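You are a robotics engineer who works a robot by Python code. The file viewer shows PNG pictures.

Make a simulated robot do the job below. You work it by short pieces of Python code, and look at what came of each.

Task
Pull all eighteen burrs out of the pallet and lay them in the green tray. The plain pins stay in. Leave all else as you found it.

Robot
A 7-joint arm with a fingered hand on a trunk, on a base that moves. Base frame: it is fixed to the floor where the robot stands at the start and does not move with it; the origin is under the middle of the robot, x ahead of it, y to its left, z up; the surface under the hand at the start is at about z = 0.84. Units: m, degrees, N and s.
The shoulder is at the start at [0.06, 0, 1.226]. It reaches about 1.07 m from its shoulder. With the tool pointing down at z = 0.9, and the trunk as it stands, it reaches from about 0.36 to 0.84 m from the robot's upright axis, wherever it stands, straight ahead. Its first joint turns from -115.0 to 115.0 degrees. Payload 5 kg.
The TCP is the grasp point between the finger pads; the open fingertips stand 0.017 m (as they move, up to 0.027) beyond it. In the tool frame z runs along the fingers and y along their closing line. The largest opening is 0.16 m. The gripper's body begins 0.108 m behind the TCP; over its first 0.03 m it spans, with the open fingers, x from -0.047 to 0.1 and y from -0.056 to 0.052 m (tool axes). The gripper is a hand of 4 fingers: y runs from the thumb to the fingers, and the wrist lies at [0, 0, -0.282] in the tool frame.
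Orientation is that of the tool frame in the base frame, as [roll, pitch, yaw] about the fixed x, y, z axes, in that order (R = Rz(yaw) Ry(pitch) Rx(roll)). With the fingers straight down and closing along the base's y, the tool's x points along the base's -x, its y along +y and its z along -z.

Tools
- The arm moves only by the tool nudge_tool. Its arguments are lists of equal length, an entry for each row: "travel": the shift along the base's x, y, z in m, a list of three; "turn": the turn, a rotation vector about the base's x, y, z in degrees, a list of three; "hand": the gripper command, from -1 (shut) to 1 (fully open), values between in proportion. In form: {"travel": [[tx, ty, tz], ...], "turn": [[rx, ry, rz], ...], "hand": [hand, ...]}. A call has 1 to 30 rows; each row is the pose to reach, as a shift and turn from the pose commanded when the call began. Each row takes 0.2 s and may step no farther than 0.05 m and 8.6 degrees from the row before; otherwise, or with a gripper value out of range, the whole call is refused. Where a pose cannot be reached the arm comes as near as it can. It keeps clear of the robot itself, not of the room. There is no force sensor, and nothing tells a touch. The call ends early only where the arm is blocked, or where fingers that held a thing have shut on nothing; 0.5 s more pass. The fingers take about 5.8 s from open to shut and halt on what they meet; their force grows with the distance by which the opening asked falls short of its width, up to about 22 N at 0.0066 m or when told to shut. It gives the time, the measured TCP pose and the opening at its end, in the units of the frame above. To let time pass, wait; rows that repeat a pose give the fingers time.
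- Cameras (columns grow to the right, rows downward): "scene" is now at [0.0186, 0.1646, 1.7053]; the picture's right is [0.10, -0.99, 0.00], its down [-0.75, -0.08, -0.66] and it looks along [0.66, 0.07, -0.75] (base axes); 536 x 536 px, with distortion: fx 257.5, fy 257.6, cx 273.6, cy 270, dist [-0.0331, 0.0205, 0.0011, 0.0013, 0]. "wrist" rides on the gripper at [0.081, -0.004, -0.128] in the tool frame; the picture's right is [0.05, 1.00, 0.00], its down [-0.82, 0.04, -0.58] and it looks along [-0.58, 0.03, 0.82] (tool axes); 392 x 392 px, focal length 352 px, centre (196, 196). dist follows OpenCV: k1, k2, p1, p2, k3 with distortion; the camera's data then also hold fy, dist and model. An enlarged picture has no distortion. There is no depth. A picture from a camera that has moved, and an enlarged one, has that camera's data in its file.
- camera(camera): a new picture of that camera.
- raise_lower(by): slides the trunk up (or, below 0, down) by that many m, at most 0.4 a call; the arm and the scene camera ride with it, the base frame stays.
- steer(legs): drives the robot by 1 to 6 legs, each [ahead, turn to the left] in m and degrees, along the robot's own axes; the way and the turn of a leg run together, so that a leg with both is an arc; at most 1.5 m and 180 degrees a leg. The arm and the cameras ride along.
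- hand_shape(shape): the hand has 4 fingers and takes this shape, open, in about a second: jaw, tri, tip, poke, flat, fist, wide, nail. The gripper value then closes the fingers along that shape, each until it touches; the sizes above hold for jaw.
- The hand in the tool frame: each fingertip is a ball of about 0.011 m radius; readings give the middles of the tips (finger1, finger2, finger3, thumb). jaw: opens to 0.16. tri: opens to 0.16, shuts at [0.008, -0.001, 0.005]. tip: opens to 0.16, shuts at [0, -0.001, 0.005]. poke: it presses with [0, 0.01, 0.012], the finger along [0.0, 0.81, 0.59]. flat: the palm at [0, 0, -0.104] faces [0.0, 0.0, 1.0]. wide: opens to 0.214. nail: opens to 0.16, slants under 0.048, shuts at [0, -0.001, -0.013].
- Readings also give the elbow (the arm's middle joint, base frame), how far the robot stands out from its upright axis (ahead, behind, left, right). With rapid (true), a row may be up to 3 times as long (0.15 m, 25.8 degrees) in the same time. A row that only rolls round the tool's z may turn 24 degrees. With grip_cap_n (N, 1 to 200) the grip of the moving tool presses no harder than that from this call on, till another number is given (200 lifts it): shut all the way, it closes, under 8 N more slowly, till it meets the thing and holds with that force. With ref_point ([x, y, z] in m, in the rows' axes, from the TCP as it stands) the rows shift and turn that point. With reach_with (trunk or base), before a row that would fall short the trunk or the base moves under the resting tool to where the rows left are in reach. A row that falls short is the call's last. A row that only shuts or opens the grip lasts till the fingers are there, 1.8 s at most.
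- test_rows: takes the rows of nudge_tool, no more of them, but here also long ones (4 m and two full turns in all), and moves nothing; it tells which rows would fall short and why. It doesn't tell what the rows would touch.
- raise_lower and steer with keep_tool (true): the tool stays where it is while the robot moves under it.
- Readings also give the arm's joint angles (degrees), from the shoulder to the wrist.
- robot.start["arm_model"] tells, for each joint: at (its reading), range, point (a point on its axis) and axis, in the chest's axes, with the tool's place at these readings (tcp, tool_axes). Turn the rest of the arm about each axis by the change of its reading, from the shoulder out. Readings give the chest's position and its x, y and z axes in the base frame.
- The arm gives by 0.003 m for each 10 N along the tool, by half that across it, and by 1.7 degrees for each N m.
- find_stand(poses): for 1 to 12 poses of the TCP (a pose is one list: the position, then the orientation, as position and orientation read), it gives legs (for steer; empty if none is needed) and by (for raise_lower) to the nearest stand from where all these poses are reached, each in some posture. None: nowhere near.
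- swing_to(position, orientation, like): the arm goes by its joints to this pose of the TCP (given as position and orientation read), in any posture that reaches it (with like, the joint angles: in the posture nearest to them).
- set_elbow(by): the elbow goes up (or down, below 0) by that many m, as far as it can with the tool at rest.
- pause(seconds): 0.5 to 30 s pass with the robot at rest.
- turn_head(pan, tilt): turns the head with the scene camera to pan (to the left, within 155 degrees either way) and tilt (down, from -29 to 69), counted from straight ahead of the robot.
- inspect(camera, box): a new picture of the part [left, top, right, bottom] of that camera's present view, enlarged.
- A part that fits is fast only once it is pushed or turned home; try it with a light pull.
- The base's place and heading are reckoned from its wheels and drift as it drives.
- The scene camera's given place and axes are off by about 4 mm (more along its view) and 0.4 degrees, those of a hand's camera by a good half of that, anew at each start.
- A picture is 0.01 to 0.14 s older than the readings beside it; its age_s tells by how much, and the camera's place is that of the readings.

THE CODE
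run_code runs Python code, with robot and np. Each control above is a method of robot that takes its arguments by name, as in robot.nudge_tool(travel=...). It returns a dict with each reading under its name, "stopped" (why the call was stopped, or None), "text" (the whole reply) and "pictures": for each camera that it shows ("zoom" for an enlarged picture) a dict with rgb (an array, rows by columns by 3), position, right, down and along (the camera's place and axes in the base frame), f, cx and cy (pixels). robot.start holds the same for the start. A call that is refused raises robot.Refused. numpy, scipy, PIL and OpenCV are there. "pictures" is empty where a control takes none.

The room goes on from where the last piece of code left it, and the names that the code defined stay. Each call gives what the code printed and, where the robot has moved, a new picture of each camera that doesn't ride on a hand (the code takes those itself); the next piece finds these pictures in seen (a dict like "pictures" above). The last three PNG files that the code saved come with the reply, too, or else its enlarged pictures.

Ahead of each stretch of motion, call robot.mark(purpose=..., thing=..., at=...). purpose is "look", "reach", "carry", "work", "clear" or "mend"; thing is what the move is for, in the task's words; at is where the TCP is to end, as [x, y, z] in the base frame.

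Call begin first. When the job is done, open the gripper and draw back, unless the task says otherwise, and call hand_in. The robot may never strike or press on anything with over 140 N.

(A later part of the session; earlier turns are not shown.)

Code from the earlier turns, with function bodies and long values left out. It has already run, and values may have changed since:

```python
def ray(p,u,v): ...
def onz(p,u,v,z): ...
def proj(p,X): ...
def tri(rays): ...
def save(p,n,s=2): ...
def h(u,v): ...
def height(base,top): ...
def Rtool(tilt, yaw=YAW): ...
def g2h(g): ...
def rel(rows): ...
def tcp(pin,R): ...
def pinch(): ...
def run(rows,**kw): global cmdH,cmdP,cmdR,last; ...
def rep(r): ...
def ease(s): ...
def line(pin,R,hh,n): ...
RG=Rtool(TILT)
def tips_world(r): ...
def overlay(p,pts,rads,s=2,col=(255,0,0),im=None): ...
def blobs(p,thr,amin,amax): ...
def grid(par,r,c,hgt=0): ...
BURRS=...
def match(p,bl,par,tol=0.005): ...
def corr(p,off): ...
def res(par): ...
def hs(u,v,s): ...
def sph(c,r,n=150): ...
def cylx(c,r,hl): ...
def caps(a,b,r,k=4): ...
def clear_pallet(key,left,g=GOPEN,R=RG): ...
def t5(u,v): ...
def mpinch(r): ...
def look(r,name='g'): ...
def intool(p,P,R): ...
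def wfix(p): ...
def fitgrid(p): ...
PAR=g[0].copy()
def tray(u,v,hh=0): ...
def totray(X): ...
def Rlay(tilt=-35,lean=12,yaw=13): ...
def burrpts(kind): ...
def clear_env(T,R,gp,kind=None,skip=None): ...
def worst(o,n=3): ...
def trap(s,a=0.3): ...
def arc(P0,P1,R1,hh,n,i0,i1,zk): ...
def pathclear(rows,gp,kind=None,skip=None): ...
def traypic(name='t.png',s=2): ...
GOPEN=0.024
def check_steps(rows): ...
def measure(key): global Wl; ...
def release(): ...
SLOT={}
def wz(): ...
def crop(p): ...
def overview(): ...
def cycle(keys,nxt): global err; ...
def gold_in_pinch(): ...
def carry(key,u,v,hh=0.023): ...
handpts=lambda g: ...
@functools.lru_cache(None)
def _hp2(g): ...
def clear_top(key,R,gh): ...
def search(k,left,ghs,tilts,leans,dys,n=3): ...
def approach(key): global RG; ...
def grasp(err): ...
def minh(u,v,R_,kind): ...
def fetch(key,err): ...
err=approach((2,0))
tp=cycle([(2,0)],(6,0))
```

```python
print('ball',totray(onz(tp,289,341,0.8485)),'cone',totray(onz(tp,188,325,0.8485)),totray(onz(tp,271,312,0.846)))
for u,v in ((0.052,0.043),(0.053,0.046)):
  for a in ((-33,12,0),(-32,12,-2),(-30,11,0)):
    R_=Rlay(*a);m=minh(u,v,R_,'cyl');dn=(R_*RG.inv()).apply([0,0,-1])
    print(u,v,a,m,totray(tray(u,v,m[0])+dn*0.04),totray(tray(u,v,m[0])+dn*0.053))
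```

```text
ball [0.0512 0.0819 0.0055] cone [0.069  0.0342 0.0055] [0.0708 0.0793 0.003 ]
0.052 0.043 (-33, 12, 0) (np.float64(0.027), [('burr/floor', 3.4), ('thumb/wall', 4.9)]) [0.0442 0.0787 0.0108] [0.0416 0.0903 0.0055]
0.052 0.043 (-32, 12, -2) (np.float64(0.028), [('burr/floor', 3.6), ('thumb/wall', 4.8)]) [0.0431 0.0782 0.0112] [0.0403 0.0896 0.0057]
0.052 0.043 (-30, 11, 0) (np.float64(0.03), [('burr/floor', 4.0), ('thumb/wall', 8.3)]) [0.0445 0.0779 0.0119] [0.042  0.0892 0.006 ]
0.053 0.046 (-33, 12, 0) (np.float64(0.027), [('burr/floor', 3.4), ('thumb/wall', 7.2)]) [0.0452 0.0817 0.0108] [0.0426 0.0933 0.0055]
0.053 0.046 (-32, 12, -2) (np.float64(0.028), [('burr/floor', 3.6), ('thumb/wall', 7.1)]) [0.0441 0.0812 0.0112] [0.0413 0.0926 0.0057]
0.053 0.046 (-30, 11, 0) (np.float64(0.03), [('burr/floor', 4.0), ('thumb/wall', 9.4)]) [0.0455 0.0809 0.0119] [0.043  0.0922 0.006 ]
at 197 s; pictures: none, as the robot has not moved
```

```python
RL=Rlay(-33,12,-3);m=minh(0.050,0.043,RL,'cyl');print(m);SLOT[(6,0)]=(0.050,0.043,float(m[0]))
fetch((6,0),np.array([err[0],err[1],0]))
P0=pinch();P1=np.array([0.55,-0.08,1.05])
rows=arc(P0,P1,Rtool(0,0),1.0,16,2,16,[(0,P0[2]),(1,P0[2]+0.008),(3,P0[2]+0.045),(10,1.025),(15,1.049),(16,1.05)])
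rows=[(T,R_,g2h(GOPEN) if i<2 else 1.0) for i,(T,R_,_) in enumerate(rows)]
rows.append(rows[-1])
print(check_steps(rows),[worst(clear_env(T,R_,min(0.16,0.024+max(0,i-1)*0.007)),1) for i,(T,R_,_) in enumerate(rows[:6])])
assert robot.test_rows(**rel(rows))['text'].startswith('every')
robot.mark(purpose='clear',thing='green tray',at=rows[-1][0].tolist())
r=run(rows);print(r['text'])
tp=traypic('t.png',2)
save(robot.inspect(camera='scene',box=[205,255,295,345])['pictures']['zoom'],'a.png',2)
```

```text
(np.float64(0.027), [('burr/floor', 3.4), ('thumb/wall', 3.6)])
t 198.7 gap 0.0083 [[0.0304, 0.1125, -0.004], [0.0003, 0.0135, 0.0058], [-0.0303, 0.1145, -0.0057], [0.0002, -0.0172, 0.0043]]
t 202.8 err mm [ 0.8  1.5 -0.4] rot [ 0.06 -0.16  0.18] gap 0.0076 tips [0.0002, 0.0138, 0.0059] [0.0002, -0.0172, 0.0043] q [-60.2, 62.2, -47.4, 110.9, 6.8, 32.6, 13.8] elbow [0.2624, 0.2899, 1.3819]
t 204.7 gap 0.0226
(np.float64(0.0206), np.float64(3.62)) [[('thumb/wall', 8.7)], [('thumb/wall', 22.7)], [('thumb/wall', 33.1)], [('thumb/wall', 46.8)], [('thumb/wall', 63.5)], [('thumb/wall', 81.4)]]
t: 208.3
position: [0.552, -0.0795, 1.0552]
orientation: [-180.0, 0.2, 89.8]
finger_gap: 0.1593
shape: tip
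fingertips: [[0.03, 0.1238, -0.0147], [-0.0001, 0.0914, 0.0069], [-0.0299, 0.1242, -0.0148], [-0.0003, -0.0927, 0.004]]
joint angles: [-23.1, 26.5, -39.1, 110.4, 5.5, 59.0, -42.5]
elbow: [0.2552, 0.0572, 1.5585]
joints allow a turn about the tool's z of: [310.0, -150.0]
trunk travel left (down, up): [-0.835, 0.155]
robot x, y, heading: [0.0021, -0.0038, 0.3]
stands out: [0.691, 0.302, 0.345, 0.345]
chest position: [0.0002, -0.0, 1.2252]
chest axes: [[1.0, 0.0, 0.0], [0.0, 1.0, 0.0], [0.0, 0.0, 1.0]]
head pan, tilt: [5.8, 48.8]
at 208 s; pictures: scene, t.png, a.png
```

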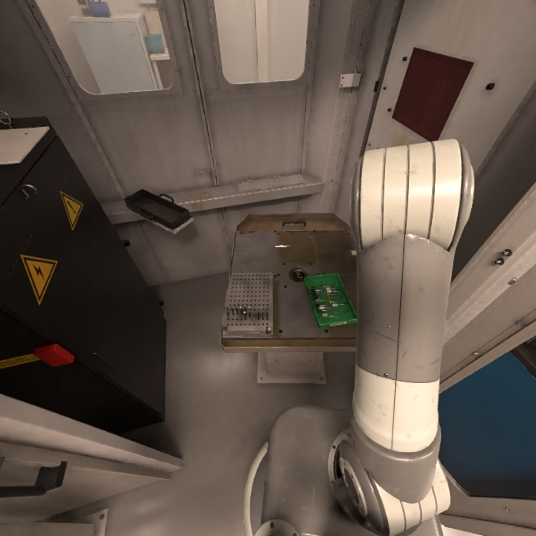

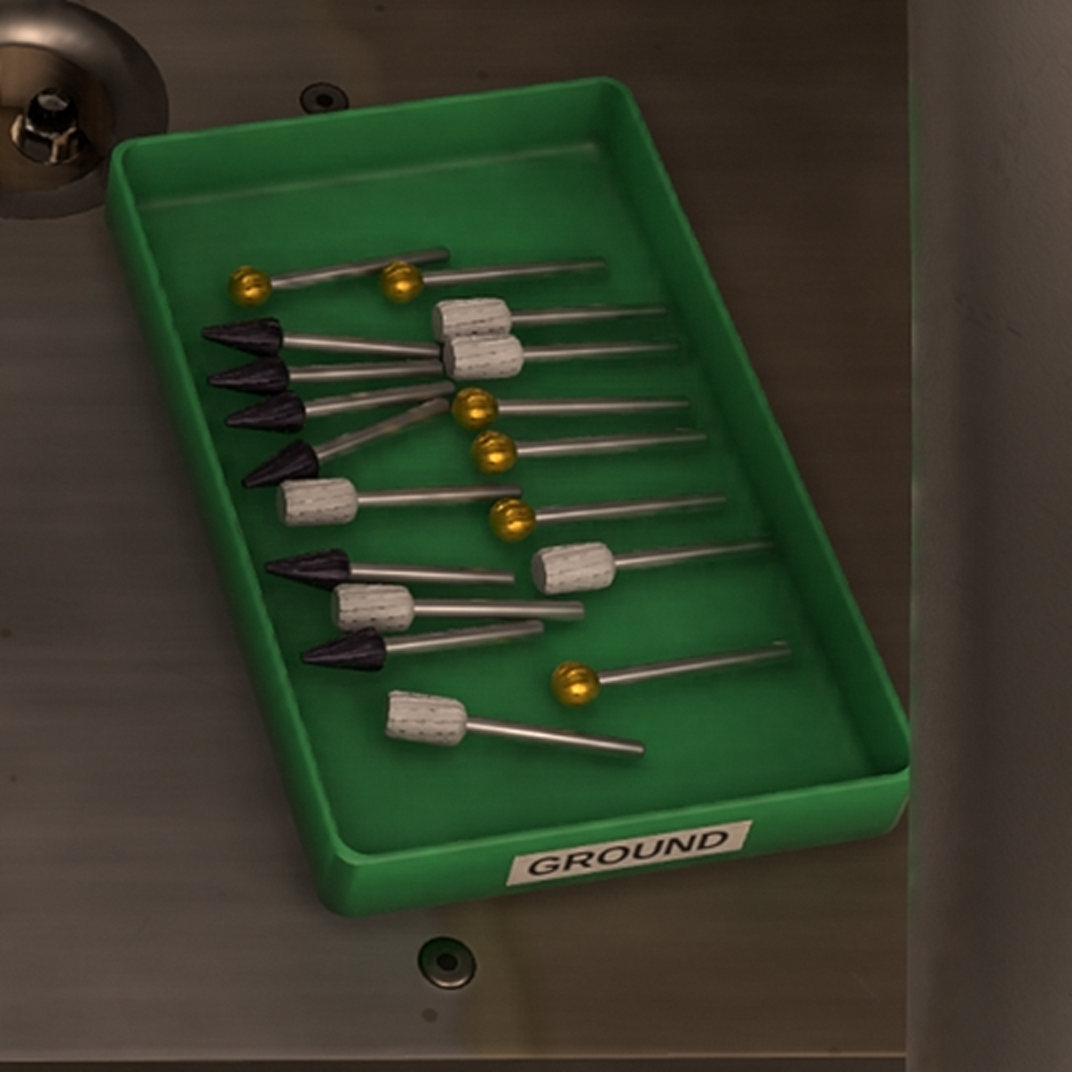

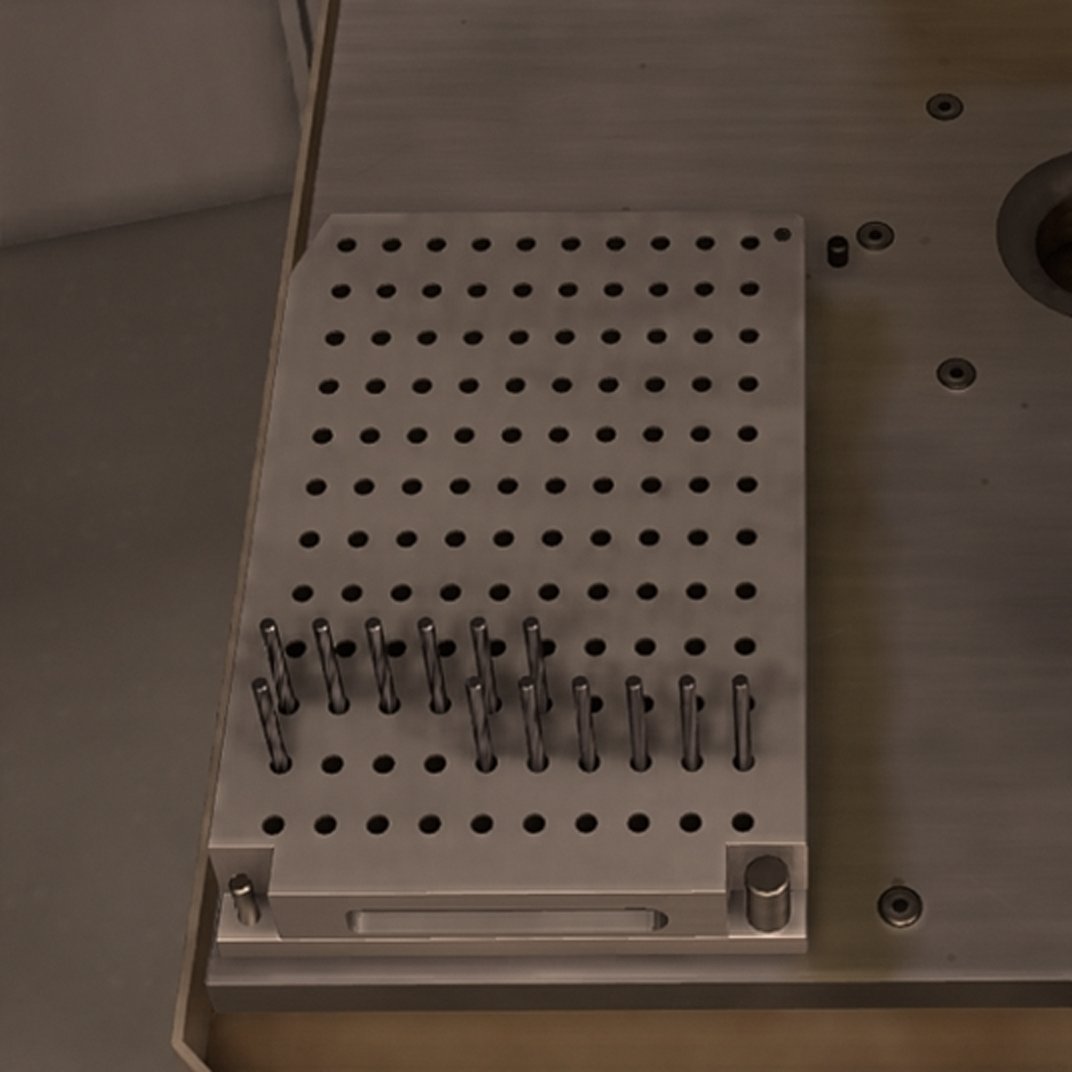

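Request:
hand_in()

```text
Handed in.
```

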